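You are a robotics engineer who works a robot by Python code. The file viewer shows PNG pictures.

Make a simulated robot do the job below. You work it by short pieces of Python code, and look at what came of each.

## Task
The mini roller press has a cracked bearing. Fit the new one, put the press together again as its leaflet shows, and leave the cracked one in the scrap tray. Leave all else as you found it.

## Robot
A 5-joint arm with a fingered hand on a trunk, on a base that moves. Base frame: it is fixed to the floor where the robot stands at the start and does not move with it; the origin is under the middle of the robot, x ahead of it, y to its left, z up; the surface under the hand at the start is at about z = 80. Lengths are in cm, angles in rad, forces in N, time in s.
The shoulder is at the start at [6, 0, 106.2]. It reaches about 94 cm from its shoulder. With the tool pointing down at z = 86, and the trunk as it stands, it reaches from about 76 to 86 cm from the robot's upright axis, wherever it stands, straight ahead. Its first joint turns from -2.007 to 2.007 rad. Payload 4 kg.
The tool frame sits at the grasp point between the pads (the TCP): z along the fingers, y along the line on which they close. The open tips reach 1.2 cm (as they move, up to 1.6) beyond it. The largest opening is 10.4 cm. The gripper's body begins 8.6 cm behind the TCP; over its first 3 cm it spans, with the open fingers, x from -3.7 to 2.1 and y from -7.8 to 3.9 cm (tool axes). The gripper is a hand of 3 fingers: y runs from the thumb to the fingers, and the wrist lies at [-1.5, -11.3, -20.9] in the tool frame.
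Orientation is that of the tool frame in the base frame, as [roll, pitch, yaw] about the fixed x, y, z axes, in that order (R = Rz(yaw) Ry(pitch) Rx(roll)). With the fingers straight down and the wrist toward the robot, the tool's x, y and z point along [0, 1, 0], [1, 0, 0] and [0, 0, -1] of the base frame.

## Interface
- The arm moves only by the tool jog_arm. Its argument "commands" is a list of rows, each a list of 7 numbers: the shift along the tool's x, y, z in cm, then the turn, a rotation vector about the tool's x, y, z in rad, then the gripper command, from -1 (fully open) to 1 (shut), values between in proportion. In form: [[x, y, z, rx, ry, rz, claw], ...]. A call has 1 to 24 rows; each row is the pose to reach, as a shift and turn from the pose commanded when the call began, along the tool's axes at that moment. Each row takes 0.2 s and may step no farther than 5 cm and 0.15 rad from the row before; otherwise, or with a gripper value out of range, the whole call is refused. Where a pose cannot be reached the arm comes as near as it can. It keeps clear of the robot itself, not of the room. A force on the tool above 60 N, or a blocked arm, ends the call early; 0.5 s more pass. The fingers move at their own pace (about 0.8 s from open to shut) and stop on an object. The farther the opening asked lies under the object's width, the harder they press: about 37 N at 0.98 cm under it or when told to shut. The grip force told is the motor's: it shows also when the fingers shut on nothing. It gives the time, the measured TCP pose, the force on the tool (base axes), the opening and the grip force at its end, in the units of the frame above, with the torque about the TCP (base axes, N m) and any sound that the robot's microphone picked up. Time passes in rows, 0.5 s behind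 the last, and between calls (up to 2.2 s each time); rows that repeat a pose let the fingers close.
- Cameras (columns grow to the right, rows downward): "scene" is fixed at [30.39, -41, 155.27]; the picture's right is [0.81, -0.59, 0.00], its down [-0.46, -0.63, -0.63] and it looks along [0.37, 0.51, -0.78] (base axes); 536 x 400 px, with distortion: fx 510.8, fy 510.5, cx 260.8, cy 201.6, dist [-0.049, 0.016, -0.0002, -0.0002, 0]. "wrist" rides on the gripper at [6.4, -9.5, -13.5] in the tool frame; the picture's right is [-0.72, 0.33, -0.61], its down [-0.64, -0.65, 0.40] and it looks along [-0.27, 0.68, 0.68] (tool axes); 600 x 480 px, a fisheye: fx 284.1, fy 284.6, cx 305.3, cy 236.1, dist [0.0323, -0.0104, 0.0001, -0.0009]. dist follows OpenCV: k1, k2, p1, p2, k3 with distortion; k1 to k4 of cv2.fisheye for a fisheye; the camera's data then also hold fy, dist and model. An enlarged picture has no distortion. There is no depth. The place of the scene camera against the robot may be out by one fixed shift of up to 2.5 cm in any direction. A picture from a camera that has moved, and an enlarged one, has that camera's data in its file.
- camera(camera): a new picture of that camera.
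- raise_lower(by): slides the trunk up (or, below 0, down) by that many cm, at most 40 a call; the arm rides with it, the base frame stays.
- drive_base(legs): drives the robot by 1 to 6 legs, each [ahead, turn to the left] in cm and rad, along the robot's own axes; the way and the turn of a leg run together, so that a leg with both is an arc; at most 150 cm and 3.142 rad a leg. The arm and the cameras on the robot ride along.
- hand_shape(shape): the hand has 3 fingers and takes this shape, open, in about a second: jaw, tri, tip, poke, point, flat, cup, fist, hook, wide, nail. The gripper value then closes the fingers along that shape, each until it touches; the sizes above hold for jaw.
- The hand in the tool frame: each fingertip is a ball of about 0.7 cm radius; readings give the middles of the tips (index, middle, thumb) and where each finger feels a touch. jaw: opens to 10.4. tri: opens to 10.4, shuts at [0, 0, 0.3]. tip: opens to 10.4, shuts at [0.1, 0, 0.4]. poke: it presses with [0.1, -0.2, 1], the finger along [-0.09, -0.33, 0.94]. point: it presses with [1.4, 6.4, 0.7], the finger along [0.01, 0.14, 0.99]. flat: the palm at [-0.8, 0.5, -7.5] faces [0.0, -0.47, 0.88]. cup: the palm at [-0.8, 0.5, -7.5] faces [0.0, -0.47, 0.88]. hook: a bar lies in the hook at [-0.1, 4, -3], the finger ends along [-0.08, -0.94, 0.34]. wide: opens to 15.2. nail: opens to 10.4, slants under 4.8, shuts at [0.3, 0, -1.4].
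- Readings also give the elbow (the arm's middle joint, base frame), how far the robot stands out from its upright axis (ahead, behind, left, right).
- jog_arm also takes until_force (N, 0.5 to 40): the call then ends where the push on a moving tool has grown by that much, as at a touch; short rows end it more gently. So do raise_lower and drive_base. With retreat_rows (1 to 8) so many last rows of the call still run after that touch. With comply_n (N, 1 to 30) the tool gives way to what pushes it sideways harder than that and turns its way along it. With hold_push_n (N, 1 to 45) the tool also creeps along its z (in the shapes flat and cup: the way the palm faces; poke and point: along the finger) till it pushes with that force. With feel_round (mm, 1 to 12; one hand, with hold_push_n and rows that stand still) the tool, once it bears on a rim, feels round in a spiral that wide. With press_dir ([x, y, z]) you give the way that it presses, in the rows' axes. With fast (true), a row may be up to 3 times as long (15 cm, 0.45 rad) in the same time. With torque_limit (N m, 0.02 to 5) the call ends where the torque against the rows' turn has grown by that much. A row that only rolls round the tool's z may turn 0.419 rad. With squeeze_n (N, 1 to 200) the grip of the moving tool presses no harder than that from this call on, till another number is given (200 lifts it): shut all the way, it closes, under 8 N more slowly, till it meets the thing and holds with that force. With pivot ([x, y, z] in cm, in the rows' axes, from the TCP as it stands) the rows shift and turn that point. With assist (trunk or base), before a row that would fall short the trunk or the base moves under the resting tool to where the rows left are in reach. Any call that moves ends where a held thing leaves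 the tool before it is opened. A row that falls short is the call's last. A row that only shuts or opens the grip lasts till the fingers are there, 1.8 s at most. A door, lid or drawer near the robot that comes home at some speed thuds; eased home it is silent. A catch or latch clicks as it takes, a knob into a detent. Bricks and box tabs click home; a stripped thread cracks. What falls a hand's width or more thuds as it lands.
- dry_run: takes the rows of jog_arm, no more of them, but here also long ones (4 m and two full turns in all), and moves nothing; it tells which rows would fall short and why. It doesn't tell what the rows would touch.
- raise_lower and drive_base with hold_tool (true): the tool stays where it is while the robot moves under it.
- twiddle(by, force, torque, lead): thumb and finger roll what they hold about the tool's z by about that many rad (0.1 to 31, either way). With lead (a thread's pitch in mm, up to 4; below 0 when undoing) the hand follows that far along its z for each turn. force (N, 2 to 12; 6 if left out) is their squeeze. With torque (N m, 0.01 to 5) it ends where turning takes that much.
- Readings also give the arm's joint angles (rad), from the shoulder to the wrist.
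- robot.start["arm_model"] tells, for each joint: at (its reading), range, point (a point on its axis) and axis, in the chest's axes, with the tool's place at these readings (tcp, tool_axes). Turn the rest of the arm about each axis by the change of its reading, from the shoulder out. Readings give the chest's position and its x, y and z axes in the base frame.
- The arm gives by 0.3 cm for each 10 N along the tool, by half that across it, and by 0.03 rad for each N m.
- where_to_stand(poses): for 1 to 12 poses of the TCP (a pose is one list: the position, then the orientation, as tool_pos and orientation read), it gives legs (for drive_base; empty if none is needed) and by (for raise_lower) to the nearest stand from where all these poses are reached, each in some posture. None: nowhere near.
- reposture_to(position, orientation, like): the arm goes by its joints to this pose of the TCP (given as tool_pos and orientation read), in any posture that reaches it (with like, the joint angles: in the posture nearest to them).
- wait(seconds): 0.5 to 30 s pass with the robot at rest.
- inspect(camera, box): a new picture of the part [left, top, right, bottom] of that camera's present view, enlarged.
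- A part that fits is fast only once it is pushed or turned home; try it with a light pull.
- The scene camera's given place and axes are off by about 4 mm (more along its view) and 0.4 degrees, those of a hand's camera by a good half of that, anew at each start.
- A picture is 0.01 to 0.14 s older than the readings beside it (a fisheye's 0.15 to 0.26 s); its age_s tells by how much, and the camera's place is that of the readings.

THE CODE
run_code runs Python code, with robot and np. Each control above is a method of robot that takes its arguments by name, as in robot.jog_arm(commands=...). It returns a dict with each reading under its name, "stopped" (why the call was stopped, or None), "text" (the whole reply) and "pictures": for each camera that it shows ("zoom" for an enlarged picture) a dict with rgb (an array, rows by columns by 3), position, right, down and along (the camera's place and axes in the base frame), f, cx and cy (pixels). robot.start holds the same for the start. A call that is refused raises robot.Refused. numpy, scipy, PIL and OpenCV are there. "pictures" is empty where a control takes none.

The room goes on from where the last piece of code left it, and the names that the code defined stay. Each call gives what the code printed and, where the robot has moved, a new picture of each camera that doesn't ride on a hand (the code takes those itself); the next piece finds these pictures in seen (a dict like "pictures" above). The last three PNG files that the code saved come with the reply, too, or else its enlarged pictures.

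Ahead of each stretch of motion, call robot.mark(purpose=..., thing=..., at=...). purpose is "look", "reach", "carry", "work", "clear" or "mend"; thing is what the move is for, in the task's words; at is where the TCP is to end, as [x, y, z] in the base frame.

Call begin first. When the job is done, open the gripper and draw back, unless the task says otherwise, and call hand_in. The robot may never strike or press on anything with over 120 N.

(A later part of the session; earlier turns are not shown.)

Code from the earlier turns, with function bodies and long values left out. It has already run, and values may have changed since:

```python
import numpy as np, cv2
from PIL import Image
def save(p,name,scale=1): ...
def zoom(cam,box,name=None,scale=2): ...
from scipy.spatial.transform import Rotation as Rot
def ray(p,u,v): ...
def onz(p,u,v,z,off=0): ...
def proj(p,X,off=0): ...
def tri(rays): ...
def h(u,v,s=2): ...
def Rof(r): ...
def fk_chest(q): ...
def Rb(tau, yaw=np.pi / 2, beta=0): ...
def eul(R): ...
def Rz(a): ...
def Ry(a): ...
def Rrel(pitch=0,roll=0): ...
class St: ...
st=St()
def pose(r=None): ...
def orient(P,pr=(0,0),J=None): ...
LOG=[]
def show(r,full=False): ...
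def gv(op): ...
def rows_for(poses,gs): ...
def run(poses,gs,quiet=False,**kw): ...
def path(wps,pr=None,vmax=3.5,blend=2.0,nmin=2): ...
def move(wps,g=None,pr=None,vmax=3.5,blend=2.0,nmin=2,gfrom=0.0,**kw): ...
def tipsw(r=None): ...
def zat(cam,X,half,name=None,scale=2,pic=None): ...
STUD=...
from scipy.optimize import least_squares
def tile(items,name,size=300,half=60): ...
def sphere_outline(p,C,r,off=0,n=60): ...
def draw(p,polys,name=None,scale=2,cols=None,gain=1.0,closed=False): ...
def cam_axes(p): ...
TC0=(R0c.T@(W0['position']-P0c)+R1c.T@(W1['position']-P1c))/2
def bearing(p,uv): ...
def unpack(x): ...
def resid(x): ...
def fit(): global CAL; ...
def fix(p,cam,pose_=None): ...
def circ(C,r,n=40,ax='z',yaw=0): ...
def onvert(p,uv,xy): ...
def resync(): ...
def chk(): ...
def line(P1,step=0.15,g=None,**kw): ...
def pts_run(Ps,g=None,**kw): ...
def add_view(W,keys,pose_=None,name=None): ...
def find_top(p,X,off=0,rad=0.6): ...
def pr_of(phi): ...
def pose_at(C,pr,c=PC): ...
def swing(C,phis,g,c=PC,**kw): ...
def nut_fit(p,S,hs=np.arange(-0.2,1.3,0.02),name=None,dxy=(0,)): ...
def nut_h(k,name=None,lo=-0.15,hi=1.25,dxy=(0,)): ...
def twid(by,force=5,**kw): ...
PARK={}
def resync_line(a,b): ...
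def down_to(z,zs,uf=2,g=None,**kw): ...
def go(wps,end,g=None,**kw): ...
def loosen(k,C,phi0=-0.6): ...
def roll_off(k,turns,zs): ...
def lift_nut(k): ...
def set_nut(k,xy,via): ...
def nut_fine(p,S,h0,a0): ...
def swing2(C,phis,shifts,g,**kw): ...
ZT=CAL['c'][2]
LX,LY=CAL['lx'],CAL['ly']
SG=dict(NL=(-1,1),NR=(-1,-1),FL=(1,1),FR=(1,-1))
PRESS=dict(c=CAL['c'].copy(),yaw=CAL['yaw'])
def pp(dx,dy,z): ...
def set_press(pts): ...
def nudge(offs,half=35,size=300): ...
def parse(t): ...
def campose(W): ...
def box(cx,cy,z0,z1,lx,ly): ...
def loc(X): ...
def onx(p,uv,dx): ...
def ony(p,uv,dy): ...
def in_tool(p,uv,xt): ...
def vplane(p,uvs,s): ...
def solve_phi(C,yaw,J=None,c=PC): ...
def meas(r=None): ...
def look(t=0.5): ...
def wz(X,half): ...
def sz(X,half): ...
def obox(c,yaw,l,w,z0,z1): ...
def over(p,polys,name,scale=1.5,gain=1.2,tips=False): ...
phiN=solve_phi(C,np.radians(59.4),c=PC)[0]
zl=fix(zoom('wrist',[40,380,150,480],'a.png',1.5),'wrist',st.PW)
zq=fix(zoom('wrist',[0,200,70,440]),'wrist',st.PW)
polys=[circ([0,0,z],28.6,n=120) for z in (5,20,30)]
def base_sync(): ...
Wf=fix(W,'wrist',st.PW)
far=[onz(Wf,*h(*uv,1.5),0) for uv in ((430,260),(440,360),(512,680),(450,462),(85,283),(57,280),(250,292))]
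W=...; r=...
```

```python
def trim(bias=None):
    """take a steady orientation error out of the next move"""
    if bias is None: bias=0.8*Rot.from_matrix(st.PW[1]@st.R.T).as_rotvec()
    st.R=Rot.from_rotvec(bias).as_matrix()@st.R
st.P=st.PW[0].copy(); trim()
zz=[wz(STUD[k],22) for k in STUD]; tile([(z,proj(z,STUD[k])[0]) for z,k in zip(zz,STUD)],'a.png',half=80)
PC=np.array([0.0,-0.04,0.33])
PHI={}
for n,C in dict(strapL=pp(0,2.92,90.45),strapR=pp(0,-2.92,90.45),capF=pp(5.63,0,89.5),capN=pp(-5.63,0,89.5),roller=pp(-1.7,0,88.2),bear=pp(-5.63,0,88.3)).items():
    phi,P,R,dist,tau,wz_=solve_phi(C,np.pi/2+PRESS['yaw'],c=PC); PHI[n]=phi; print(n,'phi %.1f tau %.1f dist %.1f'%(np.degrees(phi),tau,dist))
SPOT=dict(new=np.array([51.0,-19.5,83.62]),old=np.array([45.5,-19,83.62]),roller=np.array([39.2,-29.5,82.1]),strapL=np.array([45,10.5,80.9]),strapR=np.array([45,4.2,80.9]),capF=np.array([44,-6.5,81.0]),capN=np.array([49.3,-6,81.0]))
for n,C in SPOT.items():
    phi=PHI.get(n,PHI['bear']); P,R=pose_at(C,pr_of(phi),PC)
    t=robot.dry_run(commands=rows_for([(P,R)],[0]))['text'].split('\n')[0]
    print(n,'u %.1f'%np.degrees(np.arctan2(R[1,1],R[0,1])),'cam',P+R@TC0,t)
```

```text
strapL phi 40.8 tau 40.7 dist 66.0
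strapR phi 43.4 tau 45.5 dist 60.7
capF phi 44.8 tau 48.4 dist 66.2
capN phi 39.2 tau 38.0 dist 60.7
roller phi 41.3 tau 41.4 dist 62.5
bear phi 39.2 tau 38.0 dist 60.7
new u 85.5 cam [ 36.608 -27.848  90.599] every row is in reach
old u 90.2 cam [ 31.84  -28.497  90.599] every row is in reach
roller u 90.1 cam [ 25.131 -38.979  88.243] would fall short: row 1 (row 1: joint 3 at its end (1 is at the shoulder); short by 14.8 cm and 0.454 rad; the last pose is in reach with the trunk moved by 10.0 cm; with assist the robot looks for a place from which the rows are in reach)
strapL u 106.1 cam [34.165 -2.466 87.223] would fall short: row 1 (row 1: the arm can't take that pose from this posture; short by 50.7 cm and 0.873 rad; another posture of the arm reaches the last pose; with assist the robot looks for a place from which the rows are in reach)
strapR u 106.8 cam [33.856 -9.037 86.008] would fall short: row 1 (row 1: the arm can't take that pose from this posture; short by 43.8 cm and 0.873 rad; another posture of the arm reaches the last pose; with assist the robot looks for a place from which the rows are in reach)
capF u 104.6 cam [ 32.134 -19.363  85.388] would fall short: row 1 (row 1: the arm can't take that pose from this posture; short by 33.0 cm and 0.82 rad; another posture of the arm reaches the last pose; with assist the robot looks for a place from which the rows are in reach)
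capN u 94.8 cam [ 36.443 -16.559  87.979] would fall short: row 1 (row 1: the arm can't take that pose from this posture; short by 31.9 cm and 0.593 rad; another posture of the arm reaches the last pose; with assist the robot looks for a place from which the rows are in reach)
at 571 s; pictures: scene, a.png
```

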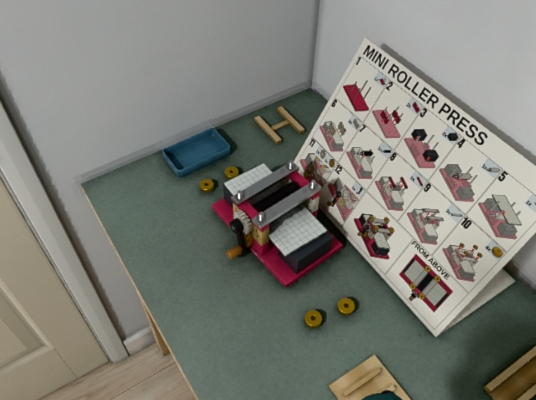

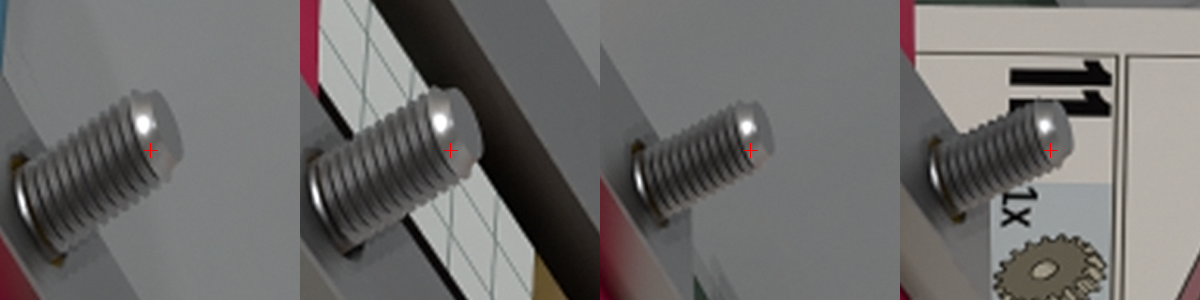

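```python
def ik(P,R):
    q0=np.array(st.last['joint angles'],float); idx=[0,1,3,5,6]
    def f(x):
        q=np.zeros(7); q[idx]=x; p,Rr,_=fk_chest(q)
        return np.r_[st.chest+st.cR@p-P,30*Rot.from_matrix((st.cR@Rr)@R.T).as_rotvec()]
    s=least_squares(f,q0[idx]); q=np.zeros(7); q[idx]=s.x
    return s.x,np.abs(s.fun).max(),st.chest+fk_chest(q)[2][3]@st.cR.T
SPOT['roller2']=np.array([39.6,-25,82.1]); PHI['roller2']=PHI['roller']
for n,C in SPOT.items():
    phi=PHI.get(n,PHI['bear'])
    for dz in (0,14):
        P,R=pose_at(C+[0,0,dz],pr_of(phi),PC); print(n,dz,*ik(P,R))
```

```text
new 0 [-0.471  0.596  2.129 -0.471 -0.913] 0.000612797885667779 [ 25.964 -42.717 132.192]
new 14 [-0.471  0.263  2.103 -0.113 -0.913] 0.0009159715436958698 [ 19.263 -49.732 137.982]
old 0 [-0.553  0.544  2.246 -0.537 -0.913] 0.00031172037876421815 [ 23.743 -42.582 133.293]
old 14 [-0.553  0.181  2.218 -0.146 -0.913] 0.0015244884427541106 [ 16.829 -51.122 138.892]
roller 0 [-0.516  0.488  2.632 -0.906 -0.971] 0.0027560137043687156 [ 23.318 -44.239 134.406]
roller 14 [-0.516 -0.087  2.634 -0.333 -0.971] 0.000658448795162925 [ 11.19  -58.134 140.306]
strapL 0 [-0.802  1.074  1.235 -0.087 -0.959] 0.0026657435523593427 [ 23.905 -30.    119.09 ]
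strapL 14 [-0.802  0.835  1.251  0.136 -0.959] 0.004659233412464911 [ 22.251 -33.591 126.203]
strapR 0 [-0.769  0.941  1.564 -0.34  -1.037] 0.0009686265342063164 [ 23.96  -32.227 123.154]
strapR 14 [-0.769  0.668  1.591 -0.095 -1.037] 0.0031849895864462124 [ 21.418 -37.296 130.508]
capF 0 [-0.708  0.781  1.974 -0.624 -1.079] 0.0009744400548739782 [ 23.996 -35.761 127.672]
capF 14 [-0.708  0.444  2.009 -0.322 -1.079] 0.0014311939728914116 [ 19.683 -43.195 135.229]
capN 0 [-0.633  0.811  1.776 -0.334 -0.913] 0.0010352554308203025 [ 26.043 -36.289 126.85 ]
capN 14 [-0.633  0.525  1.781 -0.053 -0.913] 0.00281985475423143 [ 22.116 -42.023 133.685]
roller2 0 [-0.576  0.514  2.524 -0.824 -0.971] 0.0019937233704291645 [ 22.859 -42.952 133.914]
roller2 14 [-0.576  0.011  2.526 -0.323 -0.971] 0.00022537760845790826 [ 13.183 -55.477 140.071]
at 571 s; pictures: none, as the robot has not moved
```

```python
SPOT.update(new=np.array([50.0,-31,83.62]),old=np.array([52,-18.5,83.62]),roller=np.array([39.7,-22,82.1]))
for n in ('new','old','roller'):
    for dz in (0,7,14):
        P,R=pose_at(SPOT[n]+[0,0,dz],pr_of(PHI.get(n,PHI['bear'])),PC); print(n,dz,ik(P,R)[0])
P,R=pose_at(SPOT['new'],st.pr,PC)
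robot.mark(purpose='carry',thing='new bearing',at=list(map(float,P)))
r=move([P+[0,0,8],P+[0,0,0.9]],blend=4,vmax=3)
r=down_to(P[2]-0.5,P[2]+0.35); chk()
W=look(); over(wz(st.P-[0,0,1.5],90),[],'b.png',tips=True)
```

```text
new 0 [-0.32   0.48   2.4   -0.626 -0.913]
new 7 [-0.319  0.255  2.409 -0.412 -0.913]
new 14 [-0.319  0.064  2.37  -0.181 -0.913]
old 0 [-0.47   0.618  2.079 -0.444 -0.913]
old 7 [-0.47   0.445  2.087 -0.279 -0.913]
old 14 [-0.47   0.297  2.053 -0.097 -0.913]
roller 0 [-0.613  0.535  2.451 -0.772 -0.971]
roller 7 [-0.613  0.289  2.478 -0.552 -0.971]
roller 14 [-0.613  0.071  2.453 -0.31  -0.971]
clock: 573.6 | tool_pos: [50.07, -31.03, 84.79] | orientation: [-3.139, 0.405, 2.686] | contact_force: [-0.2, 0.5, -1.1] | wrist_torque: [0.0, 0.04, 0.01] | finger_gap: 7.7 | finger_force: 10.5 | fingertips: [[-0.04, 4.41, 0.35], [-0.82, -0.21, -5.76], [-0.02, -4.47, 0.3]] | touch: [[-0.09, 4.08, 0.44], -, [0.01, -3.9, 0.35]] | joints allow a turn about the tool's z of: [0.0, 0.0]
clock: 575.6 | tool_pos: [49.97, -30.83, 83.82] | orientation: [-3.141, 0.405, 2.685] | contact_force: [-0.2, -1.6, 1.0] | wrist_torque: [0.01, -0.02, -0.03] | finger_gap: 7.7 | finger_force: 10.0 | fingertips: [[-0.04, 4.41, 0.35], [-0.82, -0.21, -5.76], [-0.02, -4.47, 0.3]] | touch: [[-0.05, 4.08, 0.41], -, [0.0, -3.89, 0.29]] | joints allow a turn about the tool's z of: [0.0, 0.0] | stopped in row 8: the force on the tool changed by as much as was asked; the commanded pose now lies on the row's line, as far along as the tool got
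cmd [ 49.901 -30.907  83.776] meas-cmd [0.016 0.039 0.   ] rot [-0.     0.    -0.001]
est-cmd [0.151 0.017 0.051] [-0.    -0.001 -0.002]
at 576 s; pictures: scene, b.png
```

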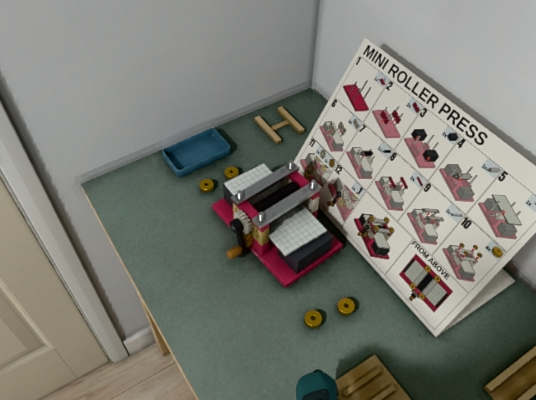

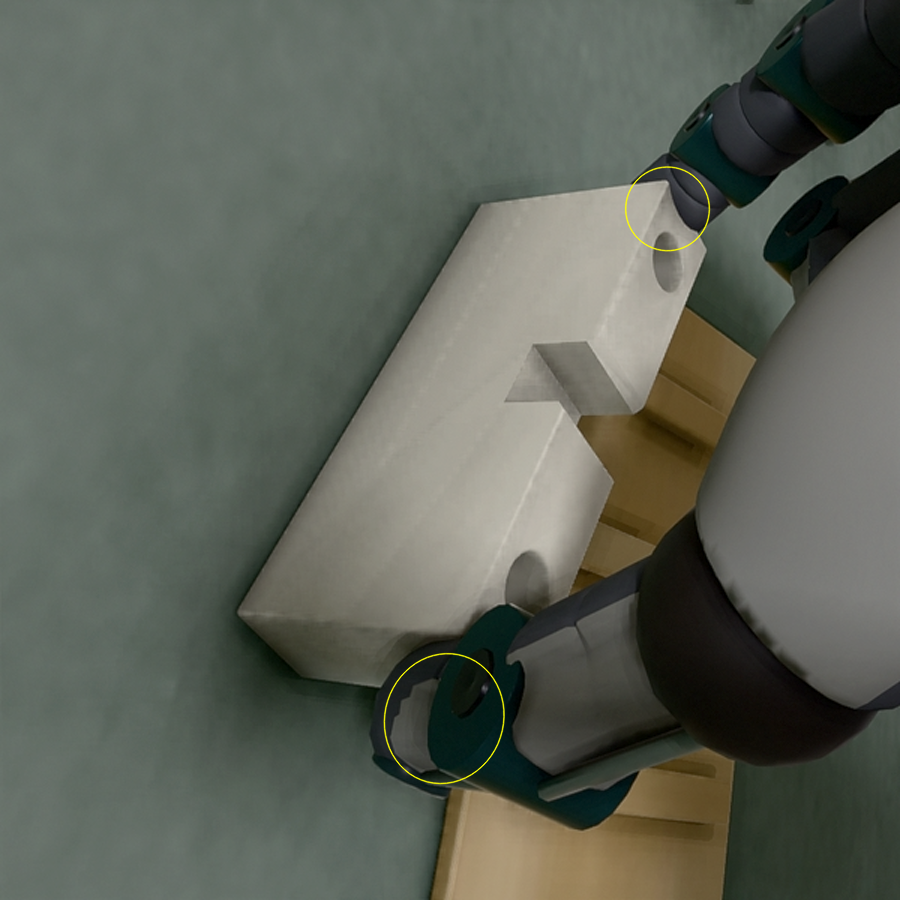

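```python
C=st.P+st.R@PC; C[2]-=0.04
r=swing(C,list(np.linspace(phiN,PHI['bear'],7)[1:]),gv(6.0),c=PC,squeeze_n=4)
robot.mark(purpose='clear',thing='new bearing',at=list(map(float,st.P+[0,0,5])))
r=pts_run([st.P]*3,g=gv(9.3))
W=look()
uN=np.arctan2(st.R[1,1],st.R[0,1]); print(C,np.degrees(uN))
over(wz(st.P-[0,0,1.5],90),obox(C,uN,8.0,1.56,80.25,84.08),'b.png',tips=True)
```

```text
clock: 577.8 | tool_pos: [49.84, -30.98, 83.61] | orientation: [-3.14, 0.662, 2.915] | contact_force: [-0.2, 0.0, 0.6] | wrist_torque: [-0.01, 0.02, 0.01] | finger_gap: 7.44 | finger_force: 4.4 | fingertips: [[-0.04, 4.41, 0.35], [-0.76, -0.22, -5.57], [-0.01, -4.61, 0.34]] | touch: [[-0.01, 3.99, 0.34], -, [-0.02, -4.01, 0.31]] | joints allow a turn about the tool's z of: [0.0, 0.0]
clock: 579.1 | tool_pos: [49.85, -30.97, 83.59] | orientation: [-3.14, 0.662, 2.915] | contact_force: [-0.1, -0.5, -0.2] | mean force: [-0.03, -0.07, 0.1] | wrist_torque: [-0.01, 0.04, 0.02] | finger_gap: 9.11 | finger_force: 0.0 | fingertips: [[-0.06, 5.46, 0.32], [-0.78, -0.43, -4.74], [-0.01, -5.4, 0.33]] | joints allow a turn about the tool's z of: [0.0, 0.0]
est-cmd [0.092 0.002 0.014] [-0. -0.  0.]
[ 50.    -31.     83.433] 76.84252312036566
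at 580 s; pictures: scene, b.png
```

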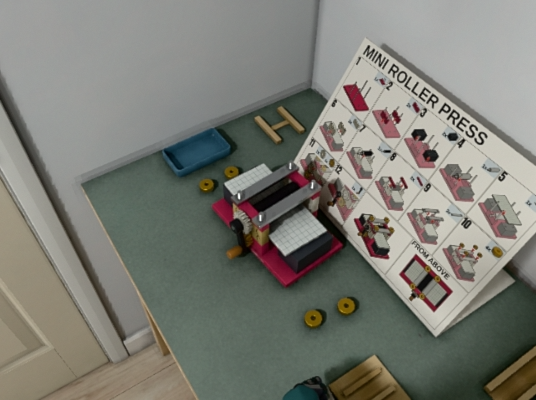

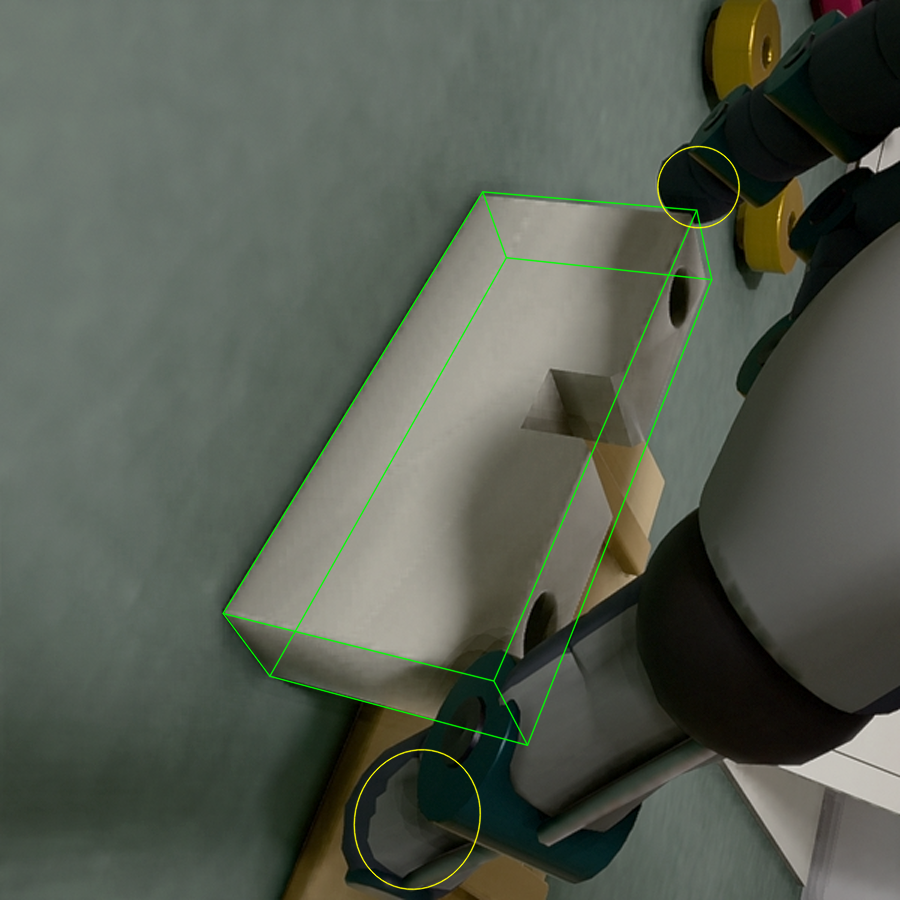

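```python
NBC=C.copy(); NBU=uN
def goto(C,phi,wps,g=None,up=0.0,**kw):
    P,R=pose_at(np.array(C)+[0,0,up],pr_of(phi),PC); st.phi=phi
    return move(list(wps)+[P],g=g,pr=pr_of(phi),**kw)
C=pp(0,-2.92,90.62)
robot.mark(purpose='reach',thing='right strap',at=list(map(float,C)))
r=goto(C,PHI['strapR'],[st.P+[0,0,7],[58,-14,96],C+[0,0,4.5]],g=gv(2.9),up=2.0,blend=4,gfrom=0.25)
W=look(); save(W,'a.png',1.3)
def pbox(cx,cy,lx,ly,z0,z1): return obox(pp(cx,cy,0),PRESS['yaw'],lx,ly,z0,z1)
def studs_polys(): return [circ(STUD[k],0.28,20) for k in STUD]
def cyl_lines(p,r,zc,x0,x1,yc=0):
    a=pp(x0,yc,zc); b=pp(x1,yc,zc); ax=(b-a)/np.linalg.norm(b-a); v=p['position']-a; v-=ax*np.dot(v,ax); L=np.linalg.norm(v); v/=L; n=np.cross(ax,v)
    c=r/L; return [np.array([a+r*(c*v+s*np.sqrt(1-c*c)*n),b+r*(c*v+s*np.sqrt(1-c*c)*n)]) for s in (-1,1)]+[circ(a,r,ax='x',yaw=PRESS['yaw']),circ(b,r,ax='x',yaw=PRESS['yaw'])]
z=wz(pp(-2,0,89),105); over(z,pbox(0,-2.92,13.6,2,90.04,90.72)+pbox(0,2.92,13.6,2,90.04,90.72)+studs_polys()+cyl_lines(z,1.8,88.2,-4.6,4.6),'b.png',2,tips=True)
z=sz(pp(1,0,90),48); over(z,pbox(0,-2.92,13.6,2,90.04,90.72)+studs_polys()+cyl_lines(z,1.8,88.2,-4.6,4.6),'c.png',2,1.5,tips=True)
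```

```text
clock: 583.3 | tool_pos: [64.29, -1.39, 93.01] | orientation: [-3.138, 0.794, -3.104] | contact_force: [0.6, -0.8, 1.2] | wrist_torque: [0.0, -0.03, -0.01] | finger_gap: 3.05 | finger_force: 0.2 | fingertips: [[0.03, 2.14, 0.38], [-0.93, -0.43, -4.67], [-0.05, -2.22, 0.3]] | joints allow a turn about the tool's z of: [0.0, 0.0]
est-cmd [0.012 0.012 0.072] [-0.002  0.001 -0.001]
at 584 s; pictures: scene, a.png, b.png, c.png
```

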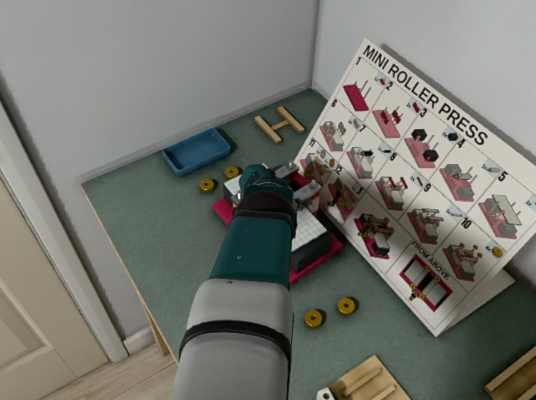

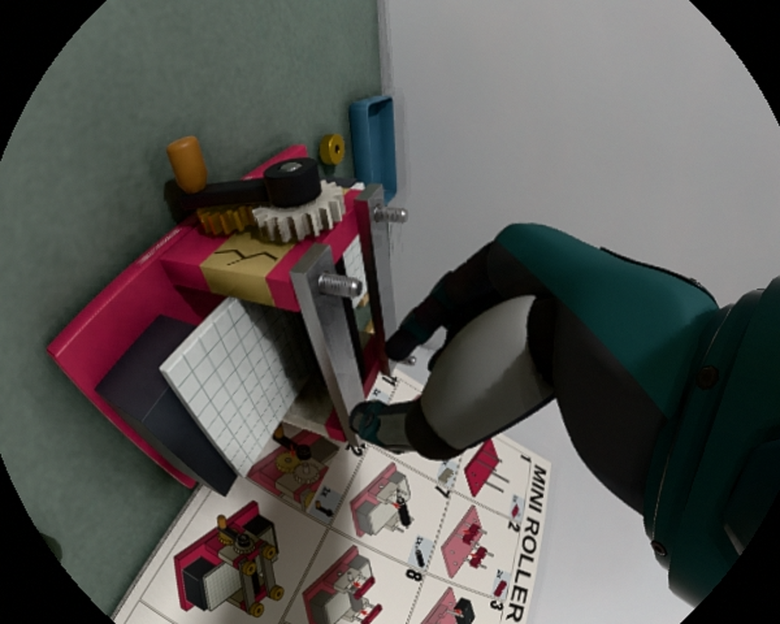

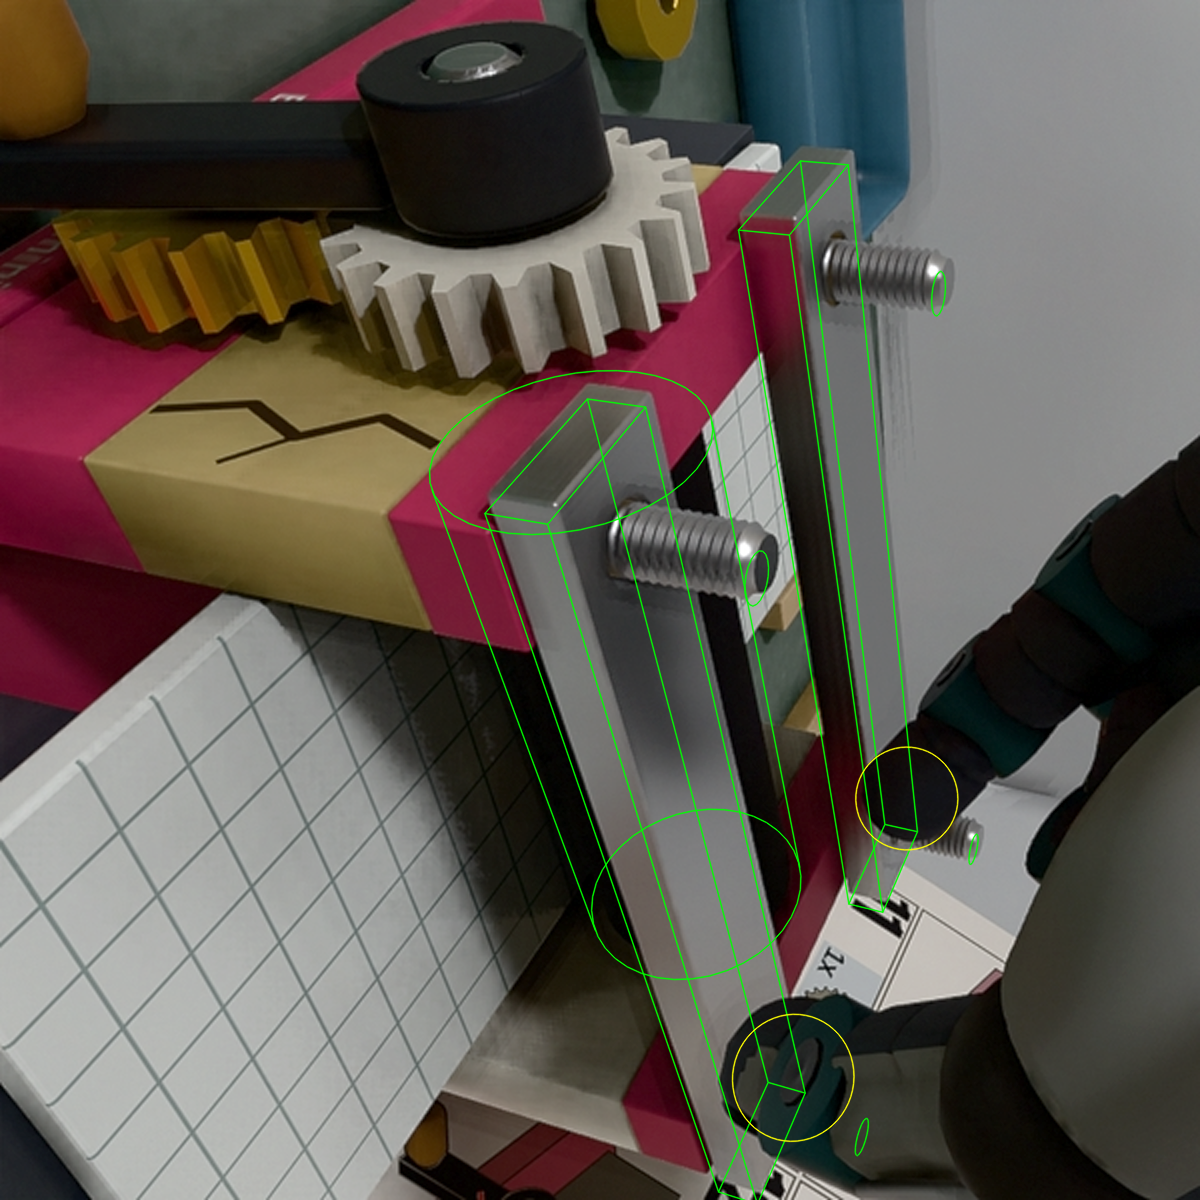

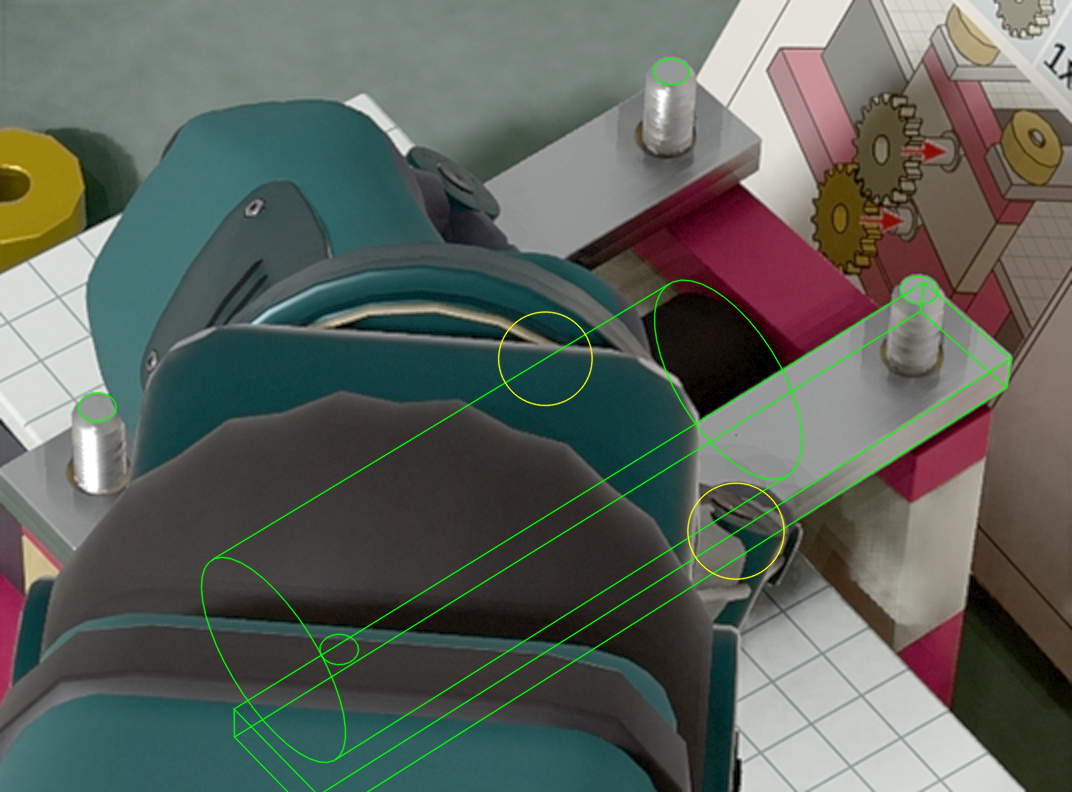

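```python
def hand_spheres(r=None):
    T=np.array((r or st.last)['fingertips']); ti,tm,tt=T
    chains=[[(ti,0.85),(ti+[0.1,0.6,-1.7],1.0),(np.array([0.4,0.45*ti[1]+3.2,-4.6]),1.15),(np.array([0.4,2.8,-8.8]),1.5)],
            [(tt,0.95),(np.array([tt[0],0.68*tt[1]-0.9,-1.8]),1.15),(np.array([0,0.25*tt[1]-2.3,-4.7]),1.45),(np.array([0,-3.0,-7.5]),2.4),(np.array([-0.5,-4,-11]),3.0)],
            [(tm,0.9),(np.array([-0.9,0.7,-2.9]),1.0),(np.array([-0.9,3.6,-3.5]),1.0)] if tm[2]<-2 else [(tm,0.85),(tm+[0,0.6,-1.9],1.0),(np.array([-1.2,0.45*tm[1]+3.4,-4.8]),1.15)]]
    out=[]
    for ch in chains:
        for (a,ra),(b,rb) in zip(ch[:-1],ch[1:]):
            for t in np.linspace(0,1,5): out.append((a+(b-a)*t,ra+(rb-ra)*t))
    P,R=st.PW
    return [(P+R@c,r_) for c,r_ in out]
def occluded(o,X,spheres,boxes):
    d=X-o; L=np.linalg.norm(d,axis=1); d=d/L[:,None]; occ=np.zeros(len(X),bool)
    for c,r_ in spheres:
        t=d@(c-o); occ|=(np.linalg.norm(o+d*t[:,None]-c,axis=1)<r_)&(t<L+0.6*r_)
    for c,R,hf in boxes:
        oo=R.T@(o-c); dd=d@R; dd=np.where(np.abs(dd)<1e-9,1e-9,dd)
        t1=(-hf-oo)/dd; t2=(hf-oo)/dd; tn=np.minimum(t1,t2).max(1); tf=np.maximum(t1,t2).min(1)
        occ|=(tn<tf)&(tn<L)&(tf>0)
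    return occ
def box_edges(c,hf):
    E=[]
    for ax in range(3):
        a,b=[i for i in range(3) if i!=ax]
        for sa in (-1,1):
            for sb in (-1,1):
                p=np.zeros(3);p[a]=sa*hf[a];p[b]=sb*hf[b];q=p.copy();p[ax]=-hf[ax];q[ax]=hf[ax]; E.append((np.array(c)+p,np.array(c)+q))
    return E
def sample(E,ds=0.25,trim_=0.12):
    X=[];T=[]
    for p,q in E:
        L=np.linalg.norm(q-p); t=(q-p)/L; n=max(2,int((L-2*trim_)/ds)+1) if L>0.4 else 1
        for s_ in (np.linspace(trim_,L-trim_,n) if n>1 else [L/2]): X.append(p+t*s_);T.append(t)
    return np.array(X),np.array(T)
def ring(c,r,n=16,ax='z'):
    t=np.arange(n+1)*2*np.pi/n; v=np.stack([np.cos(t),np.sin(t),0*t],1) if ax=='z' else np.stack([0*t,np.cos(t),np.sin(t)],1)
    V=np.array(c)+r*v; return list(zip(V[:-1],V[1:]))
def edge_fit(pics,model,c0,R0,sig,occ_boxes=(),name=None,searches=(0.22,0.14,0.08,0.05),scale=1.5,hand=True,gain=1.3):
    """model(o_local)->(edges, own boxes) in the thing's frame; returns its centre and axes"""
    x=np.zeros(6); sig=np.array(sig,float); sph=hand_spheres() if hand else []
    G=[]
    for p in pics:
        g=cv2.GaussianBlur(np.sqrt(p['rgb'].astype(np.float32)),(0,0),0.9); G.append((cv2.Sobel(g,cv2.CV_32F,1,0),cv2.Sobel(g,cv2.CV_32F,0,1)))
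    ps=lambda x:(c0+R0@x[:3],R0@Rot.from_rotvec(x[3:]).as_matrix())
    for srch in searches:
        c,R=ps(x); obs=[]
        for p,(gx,gy) in zip(pics,G):
            o=p['position']; E,own=model(R.T@(o-c)); Xl,Tl=sample(E); X=Xl@R.T+c
            ok=~occluded(o,X,sph,list(occ_boxes)+[(c+R@np.array(bc),R,np.array(hf)-0.03) for bc,hf in own])
            uv=proj(p,X); uv2=proj(p,X+0.05*Tl@R.T); t=uv2-uv; tl=np.linalg.norm(t,axis=1); t/=tl[:,None]+1e-9; n=np.stack([-t[:,1],t[:,0]],1)
            side=np.cross(Tl@R.T,X-o); side/=np.linalg.norm(side,axis=1)[:,None]
            ppc=np.abs(((proj(p,X+0.05*side)-uv)*n).sum(1))/0.05
            H,Wd=p['rgb'].shape[:2]; ok&=(uv[:,0]>3)&(uv[:,1]>3)&(uv[:,0]<Wd-4)&(uv[:,1]<H-4)
            s_=np.linspace(-1,1,41); q=(uv[:,None]+(srch*ppc)[:,None,None]*s_[None,:,None]*n[:,None]).astype(np.float32)
            e=0
            for k_ in (-1.5,0,1.5):
                qq=(q+k_*t[:,None]).astype(np.float32)
                e=e+cv2.remap(gx,qq[...,0],qq[...,1],cv2.INTER_LINEAR)*n[:,None,0:1]+cv2.remap(gy,qq[...,0],qq[...,1],cv2.INTER_LINEAR)*n[:,None,1:2]
            e=np.linalg.norm(e,axis=2)/3; j=np.argmax(e*(1-0.35*s_**2),1); em=e[np.arange(len(j)),j]
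            ok&=(em>1.2)&(j>0)&(j<40)
            obs.append((p,Xl[ok],q[np.arange(len(j)),j][ok].astype(float),n[ok],ppc[ok]))
        def res(x):
            c,R=ps(x); return np.concatenate([((proj(p,Xl@R.T+c)-q)*n).sum(1)/ppc/0.03 for p,Xl,q,n,ppc in obs if len(Xl)])
        for it in range(4):
            w=1/np.sqrt(1+(res(x)/max(1.0,srch/0.06))**2)
            s=least_squares(lambda x:np.r_[0.5*w*res(x),x/sig],x); x=s.x
    c,R=ps(x); rr=res(x)*0.03; sd=np.sqrt(np.diag(np.linalg.inv(s.jac.T@s.jac)))
    print('fit shift',x[:3],'turn deg',np.degrees(x[3:]),'n',len(rr),'mad %.3f'%np.median(np.abs(rr)),'sd',sd[:3],np.degrees(sd[3:]))
    if name:
        ims=[]
        for p,Xl,q,n,ppc in obs:
            im=draw(p,[],None,scale,None,gain)
            for a,b in zip(proj(p,Xl@R.T+c) if len(Xl) else [],q):
                cv2.circle(im,tuple(int(round((v+0.5)*scale-0.5)) for v in b),2,(255,0,0),-1); cv2.circle(im,tuple(int(round((v+0.5)*scale-0.5)) for v in a),1,(0,255,0),-1)
            ims.append(im)
        Image.fromarray(np.hstack(ims)).save(name)
    return c,R
def stud_edges(o,z0):
    E=[]
    for k,(sx,sy) in SG.items():
        a=np.array([sx*LX/2,sy*LY/2,0.]); v=o-a; v[2]=0; v/=np.linalg.norm(v); n=np.array([-v[1],v[0],0])
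        for s_ in (-1,1): E.append((a+s_*0.385*n+[0,0,z0-ZT],a+s_*0.385*n+[0,0,-0.15]))
        E+=[e for e in ring(a,0.28,12) if np.dot((e[0]+e[1])/2-a,v)<0.12]
    return E
def strap_model(o): 
    return box_edges([0,0,0],[6.79,0.99,0.335]),[([0,0,0],[6.79,0.99,0.335])]
def stud_boxes(): return [(np.r_[STUD[k][:2],88.6],np.eye(3),np.array([0.33,0.33,3.6])) for k in STUD]
RP=Rz(PRESS['yaw'])
pics=[wz(pp(-5.6,0,90.5),60),wz(pp(5,0,90.5),45)]
cS,RS=edge_fit(pics,lambda o:(stud_edges(o,90.8),[]),PRESS['c'].copy(),RP,[0.2,0.2,0.2,0.002,0.002,0.002],name='a.png',scale=1.2)
cR_,RR_=edge_fit(pics,strap_model,pp(0,-2.92,90.38),RP,[0.2,0.2,0.2,0.01,0.004,0.01],stud_boxes(),name='b.png',scale=1.2)
```

```text
fit shift [-0.105  0.132  0.09 ] turn deg [0.006 0.001 0.02 ] n 44 mad 0.007 sd [0.048 0.06  0.028] [0.11  0.098 0.096]
fit shift [-0.316 -0.103  0.184] turn deg [ 0.125 -0.016 -0.145] n 132 mad 0.008 sd [0.066 0.075 0.059] [0.459 0.199 0.271]
at 584 s; pictures: a.png, b.png
```

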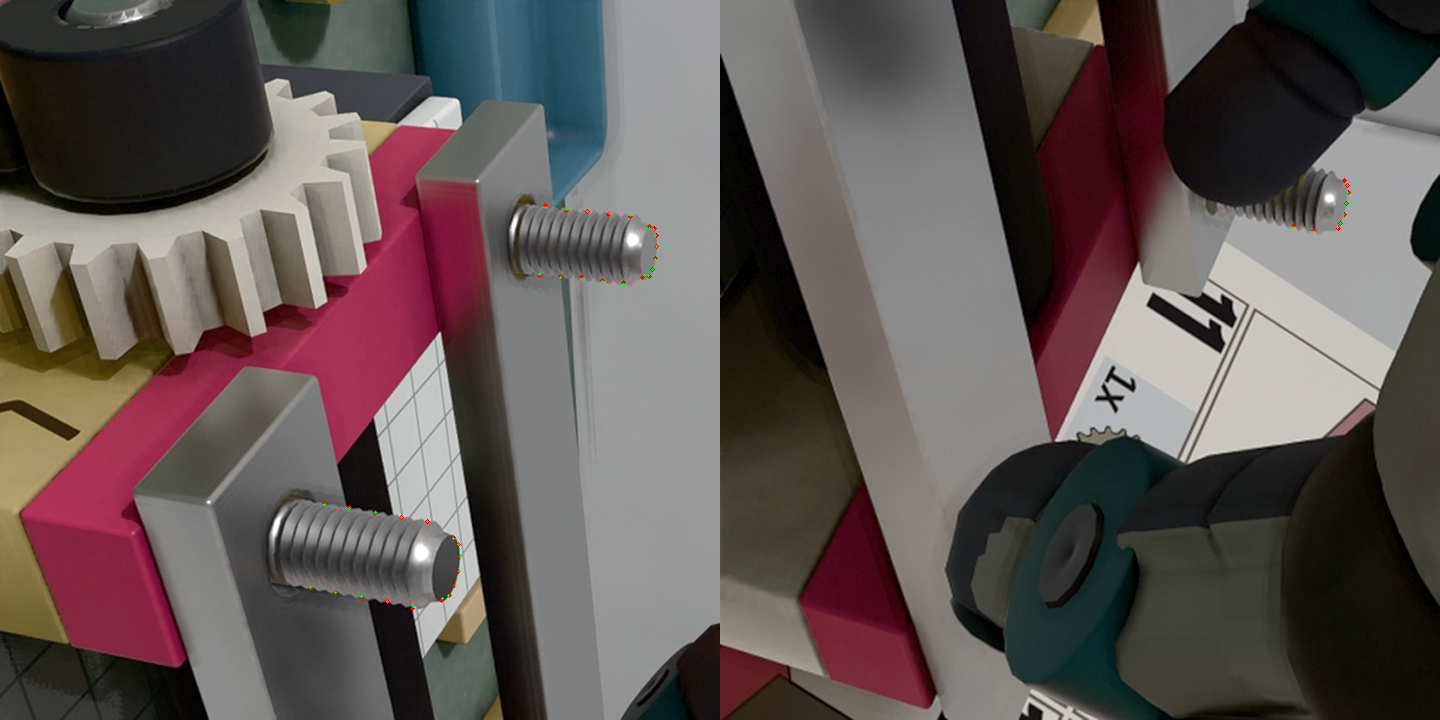

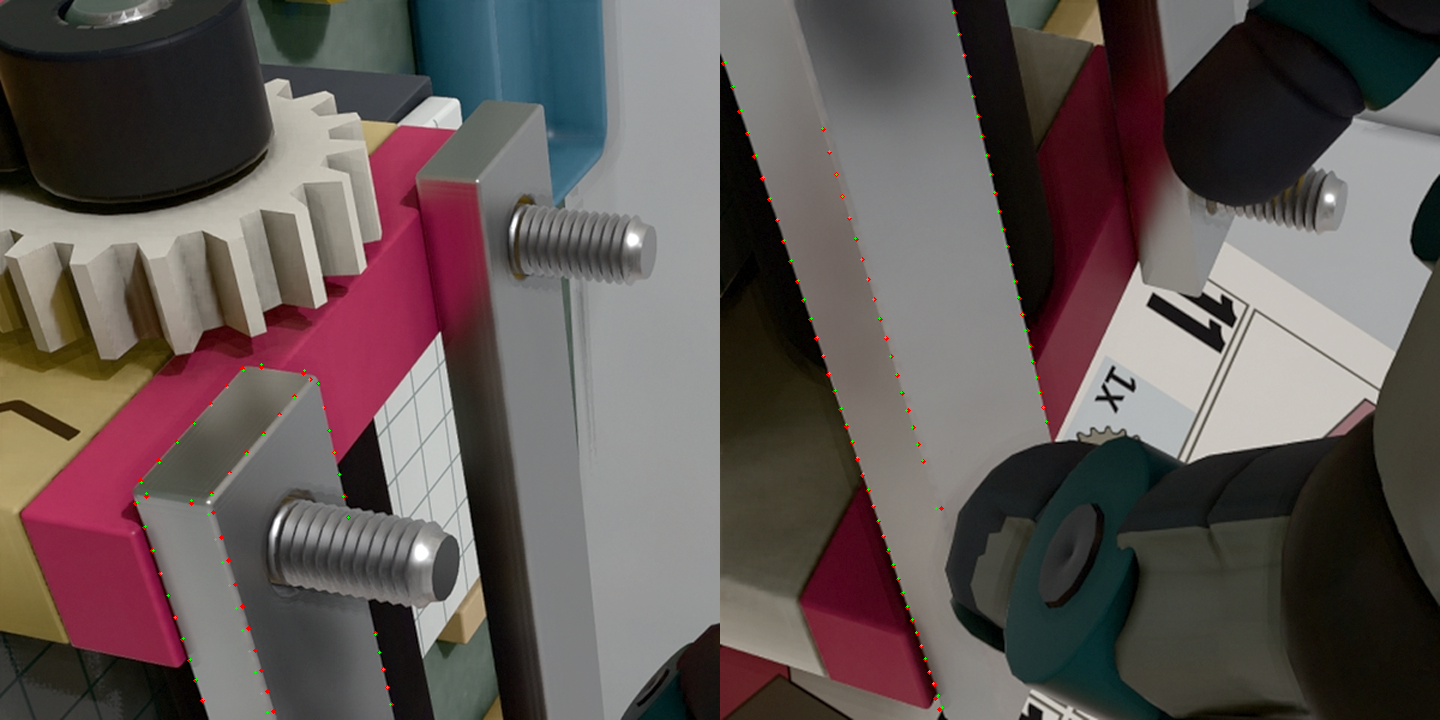

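```python
HS=[6.8,1.01,0.345]
def strap_model(o): return box_edges([0,0,0],HS),[([0,0,0],HS)]
def to_C(C,step=0.4,**kw):
    P,R=pose_at(C,st.pr,PC); a=st.P.copy(); r=line(P,step=step,**kw)
    if r['stopped']: resync_line(a,P)
    return r
def lift(dzs,uf=4,**kw):
    P=st.P.copy(); r=pts_run([P+[0,0,dz] for dz in dzs],until_force=uf,**kw)
    if r['stopped']: resync_line(P,P+[0,0,1])
    return r
def Cnow(): return st.P+st.R@PC
C=pp(-0.05,-2.84,90.66)
r=to_C(C,until_force=2.5)
if not r['stopped']:
    r=pts_run([st.P]*4,g=1.0,squeeze_n=10)
    robot.mark(purpose='carry',thing='right strap',at=list(map(float,SPOT['strapR'])))
    r=lift([0.15,0.35,0.6,0.9,1.2,1.5,1.9,2.3])
    W=look(); dz=Cnow()[2]-C[2]
    pics=[wz(pp(-5.6,-1,91.5),65),wz(pp(4,-1,91.5),50)]
    cS,RS=edge_fit(pics,lambda o:(stud_edges(o,90.8),[]),PRESS['c'].copy(),RP,[0.2,0.2,0.2,0.002,0.002,0.002],[(pp(0,-2.92,90.38+dz),RP,np.array(HS)+0.1)])
    cR_,RR_=edge_fit(pics,strap_model,pp(-0.1,-2.82,90.46+dz),RP,[0.15,0.06,0.2,0.05,0.05,0.03],stud_boxes(),name='b.png',scale=1.2)
```

```text
clock: 585.2 | tool_pos: [64.22, -1.2, 90.8] | orientation: [-3.138, 0.794, -3.104] | contact_force: [-0.5, 0.4, 0.2] | wrist_torque: [0.01, 0.01, -0.03] | finger_gap: 3.05 | finger_force: 0.1 | fingertips: [[0.03, 2.14, 0.38], [-0.93, -0.43, -4.67], [-0.05, -2.22, 0.3]] | joints allow a turn about the tool's z of: [0.0, 0.0]
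clock: 587.1 | tool_pos: [64.22, -1.22, 90.79] | orientation: [-3.14, 0.795, -3.103] | contact_force: [-0.2, -0.4, -0.4] | mean force: [0.19, -0.25, 0.07] | wrist_torque: [0.02, 0.01, 0.0] | finger_gap: 1.86 | finger_force: 10.0 | fingertips: [[0.05, 1.26, 0.42], [-0.96, -0.48, -5.34], [0.02, -1.66, 0.29]] | touch: [[0.15, 0.97, 0.29], -, [0.02, -1.07, 0.33]] | joints allow a turn about the tool's z of: [0.0, 0.0]
clock: 589.2 | tool_pos: [64.33, -1.25, 93.25] | orientation: [-3.14, 0.795, -3.103] | contact_force: [-0.4, -0.3, -1.2] | wrist_torque: [-0.01, -0.01, 0.05] | finger_gap: 1.85 | finger_force: 10.2 | fingertips: [[0.05, 1.27, 0.28], [-0.87, -0.31, -5.89], [0.02, -1.66, 0.29]] | touch: [[0.13, 0.96, 0.33], -, [0.08, -1.1, 0.42]] | joints allow a turn about the tool's z of: [0.0, 0.0]
est-cmd [0.07  0.027 0.044] [-0.001  0.002 -0.001]
fit shift [-0.088  0.042 -0.086] turn deg [-0.001 -0.003 -0.006] n 28 mad 0.008 sd [0.039 0.047 0.041] [0.114 0.114 0.104]
fit shift [ 0.009 -0.078 -0.095] turn deg [ 3.035  0.524 -0.084] n 127 mad 0.023 sd [0.063 0.048 0.027] [0.586 0.188 0.336]
at 590 s; pictures: scene, b.png
```

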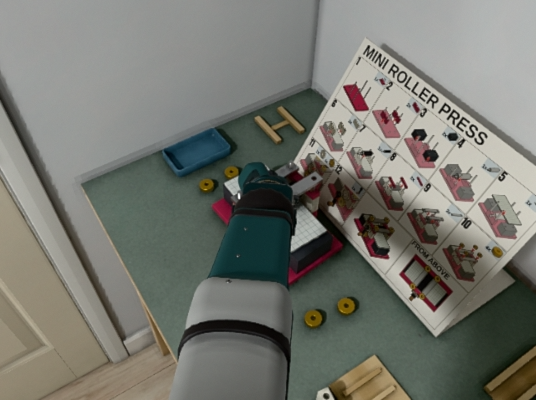

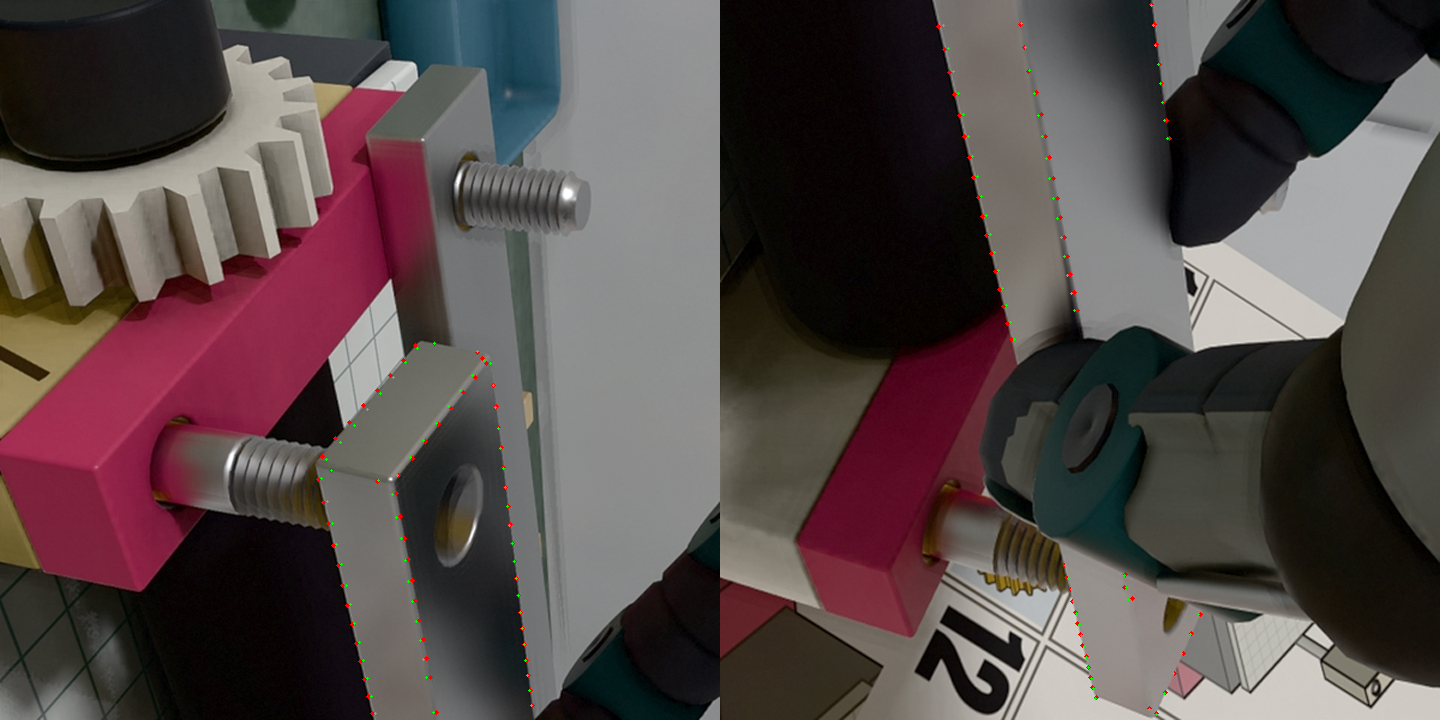

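```python
REF={}
def remember(n,pics,**kw): REF[n]=dict(pics=pics,PW=st.PW,P=st.P.copy(),R=st.R.copy(),last=st.last,**kw)
remember('strapR',pics,c=cR_,Rr=RR_,cS=cS)
def uyaw(): return np.arctan2(st.R[1,1],st.R[0,1])
def lay(n,wps,zfast=0.7,uf=2.5,below=0.5):
    C=SPOT[n]; P,R=pose_at(C,st.pr,PC)
    r=move(list(wps)+[P+[0,0,6],P+[0,0,zfast+0.3]],blend=3,vmax=3,quiet=True)
    if r['stopped']: show(r); return False
    r=down_to(P[2]-below,P[2]+0.3,uf=uf)
    PARK[n]=(Cnow(),uyaw()); print(n,PARK[n][0],np.degrees(PARK[n][1]))
    return bool(r['stopped'])
ok=lay('strapR',[st.P+[0,0,2.2],[50,3,95.5]])
W=look(); Cp,u=PARK['strapR']
pics=[wz(Cp-4*np.array([np.sin(u),-np.cos(u),0]),65),wz(Cp+3*np.array([np.sin(u),-np.cos(u),0]),50)]
c_,R_=edge_fit(pics,strap_model,np.r_[Cp[:2],80.55],Rz(u-np.pi/2),[0.15,0.08,0.2,0.05,0.05,0.03],name='b.png',scale=1.2)
```

```text
clock: 594.9 | tool_pos: [47.79, 3.38, 91.59] | orientation: [-3.135, 0.794, -2.883] | contact_force: [0.9, -0.6, 0.4] | wrist_torque: [-0.01, 0.01, 0.0] | finger_gap: 0.62 | finger_force: 0.0 | fingertips: [[0.11, 1.07, 0.39], [-0.91, -0.45, -4.67], [0.04, -1.0, 0.38]] | joints allow a turn about the tool's z of: [0.0, 0.0] | stopped in row 11: the held thing left the tool; the commanded pose is now the measured one
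est-cmd [0.042 0.049 0.163] [-0.004 -0.001  0.001]
Traceback (most recent call last):
  File "code76", line 14, in <module>
    W=look(); Cp,u=PARK['strapR']
                   ~~~~^^^^^^^^^^
KeyError: 'strapR'
at 595 s; pictures: scene
```

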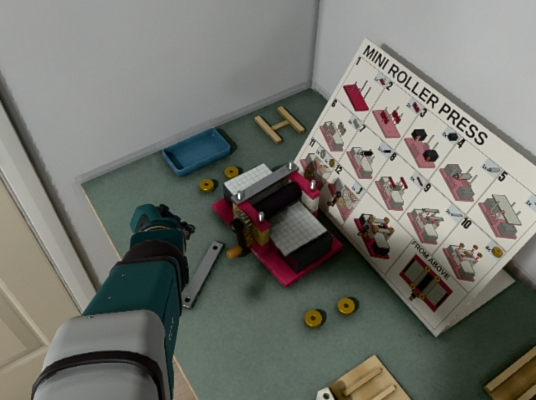

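```python
print(LOG[-2] if 'heard' in LOG[-2] or 'sound' in LOG[-2] else 'no sound line')
zp=fix(zoom('scene',[165,150,355,320],'a.png',2),'scene')
save(W,'b.png',1.4)
```

```text
no sound line
at 595 s; pictures: a.png, b.png
```

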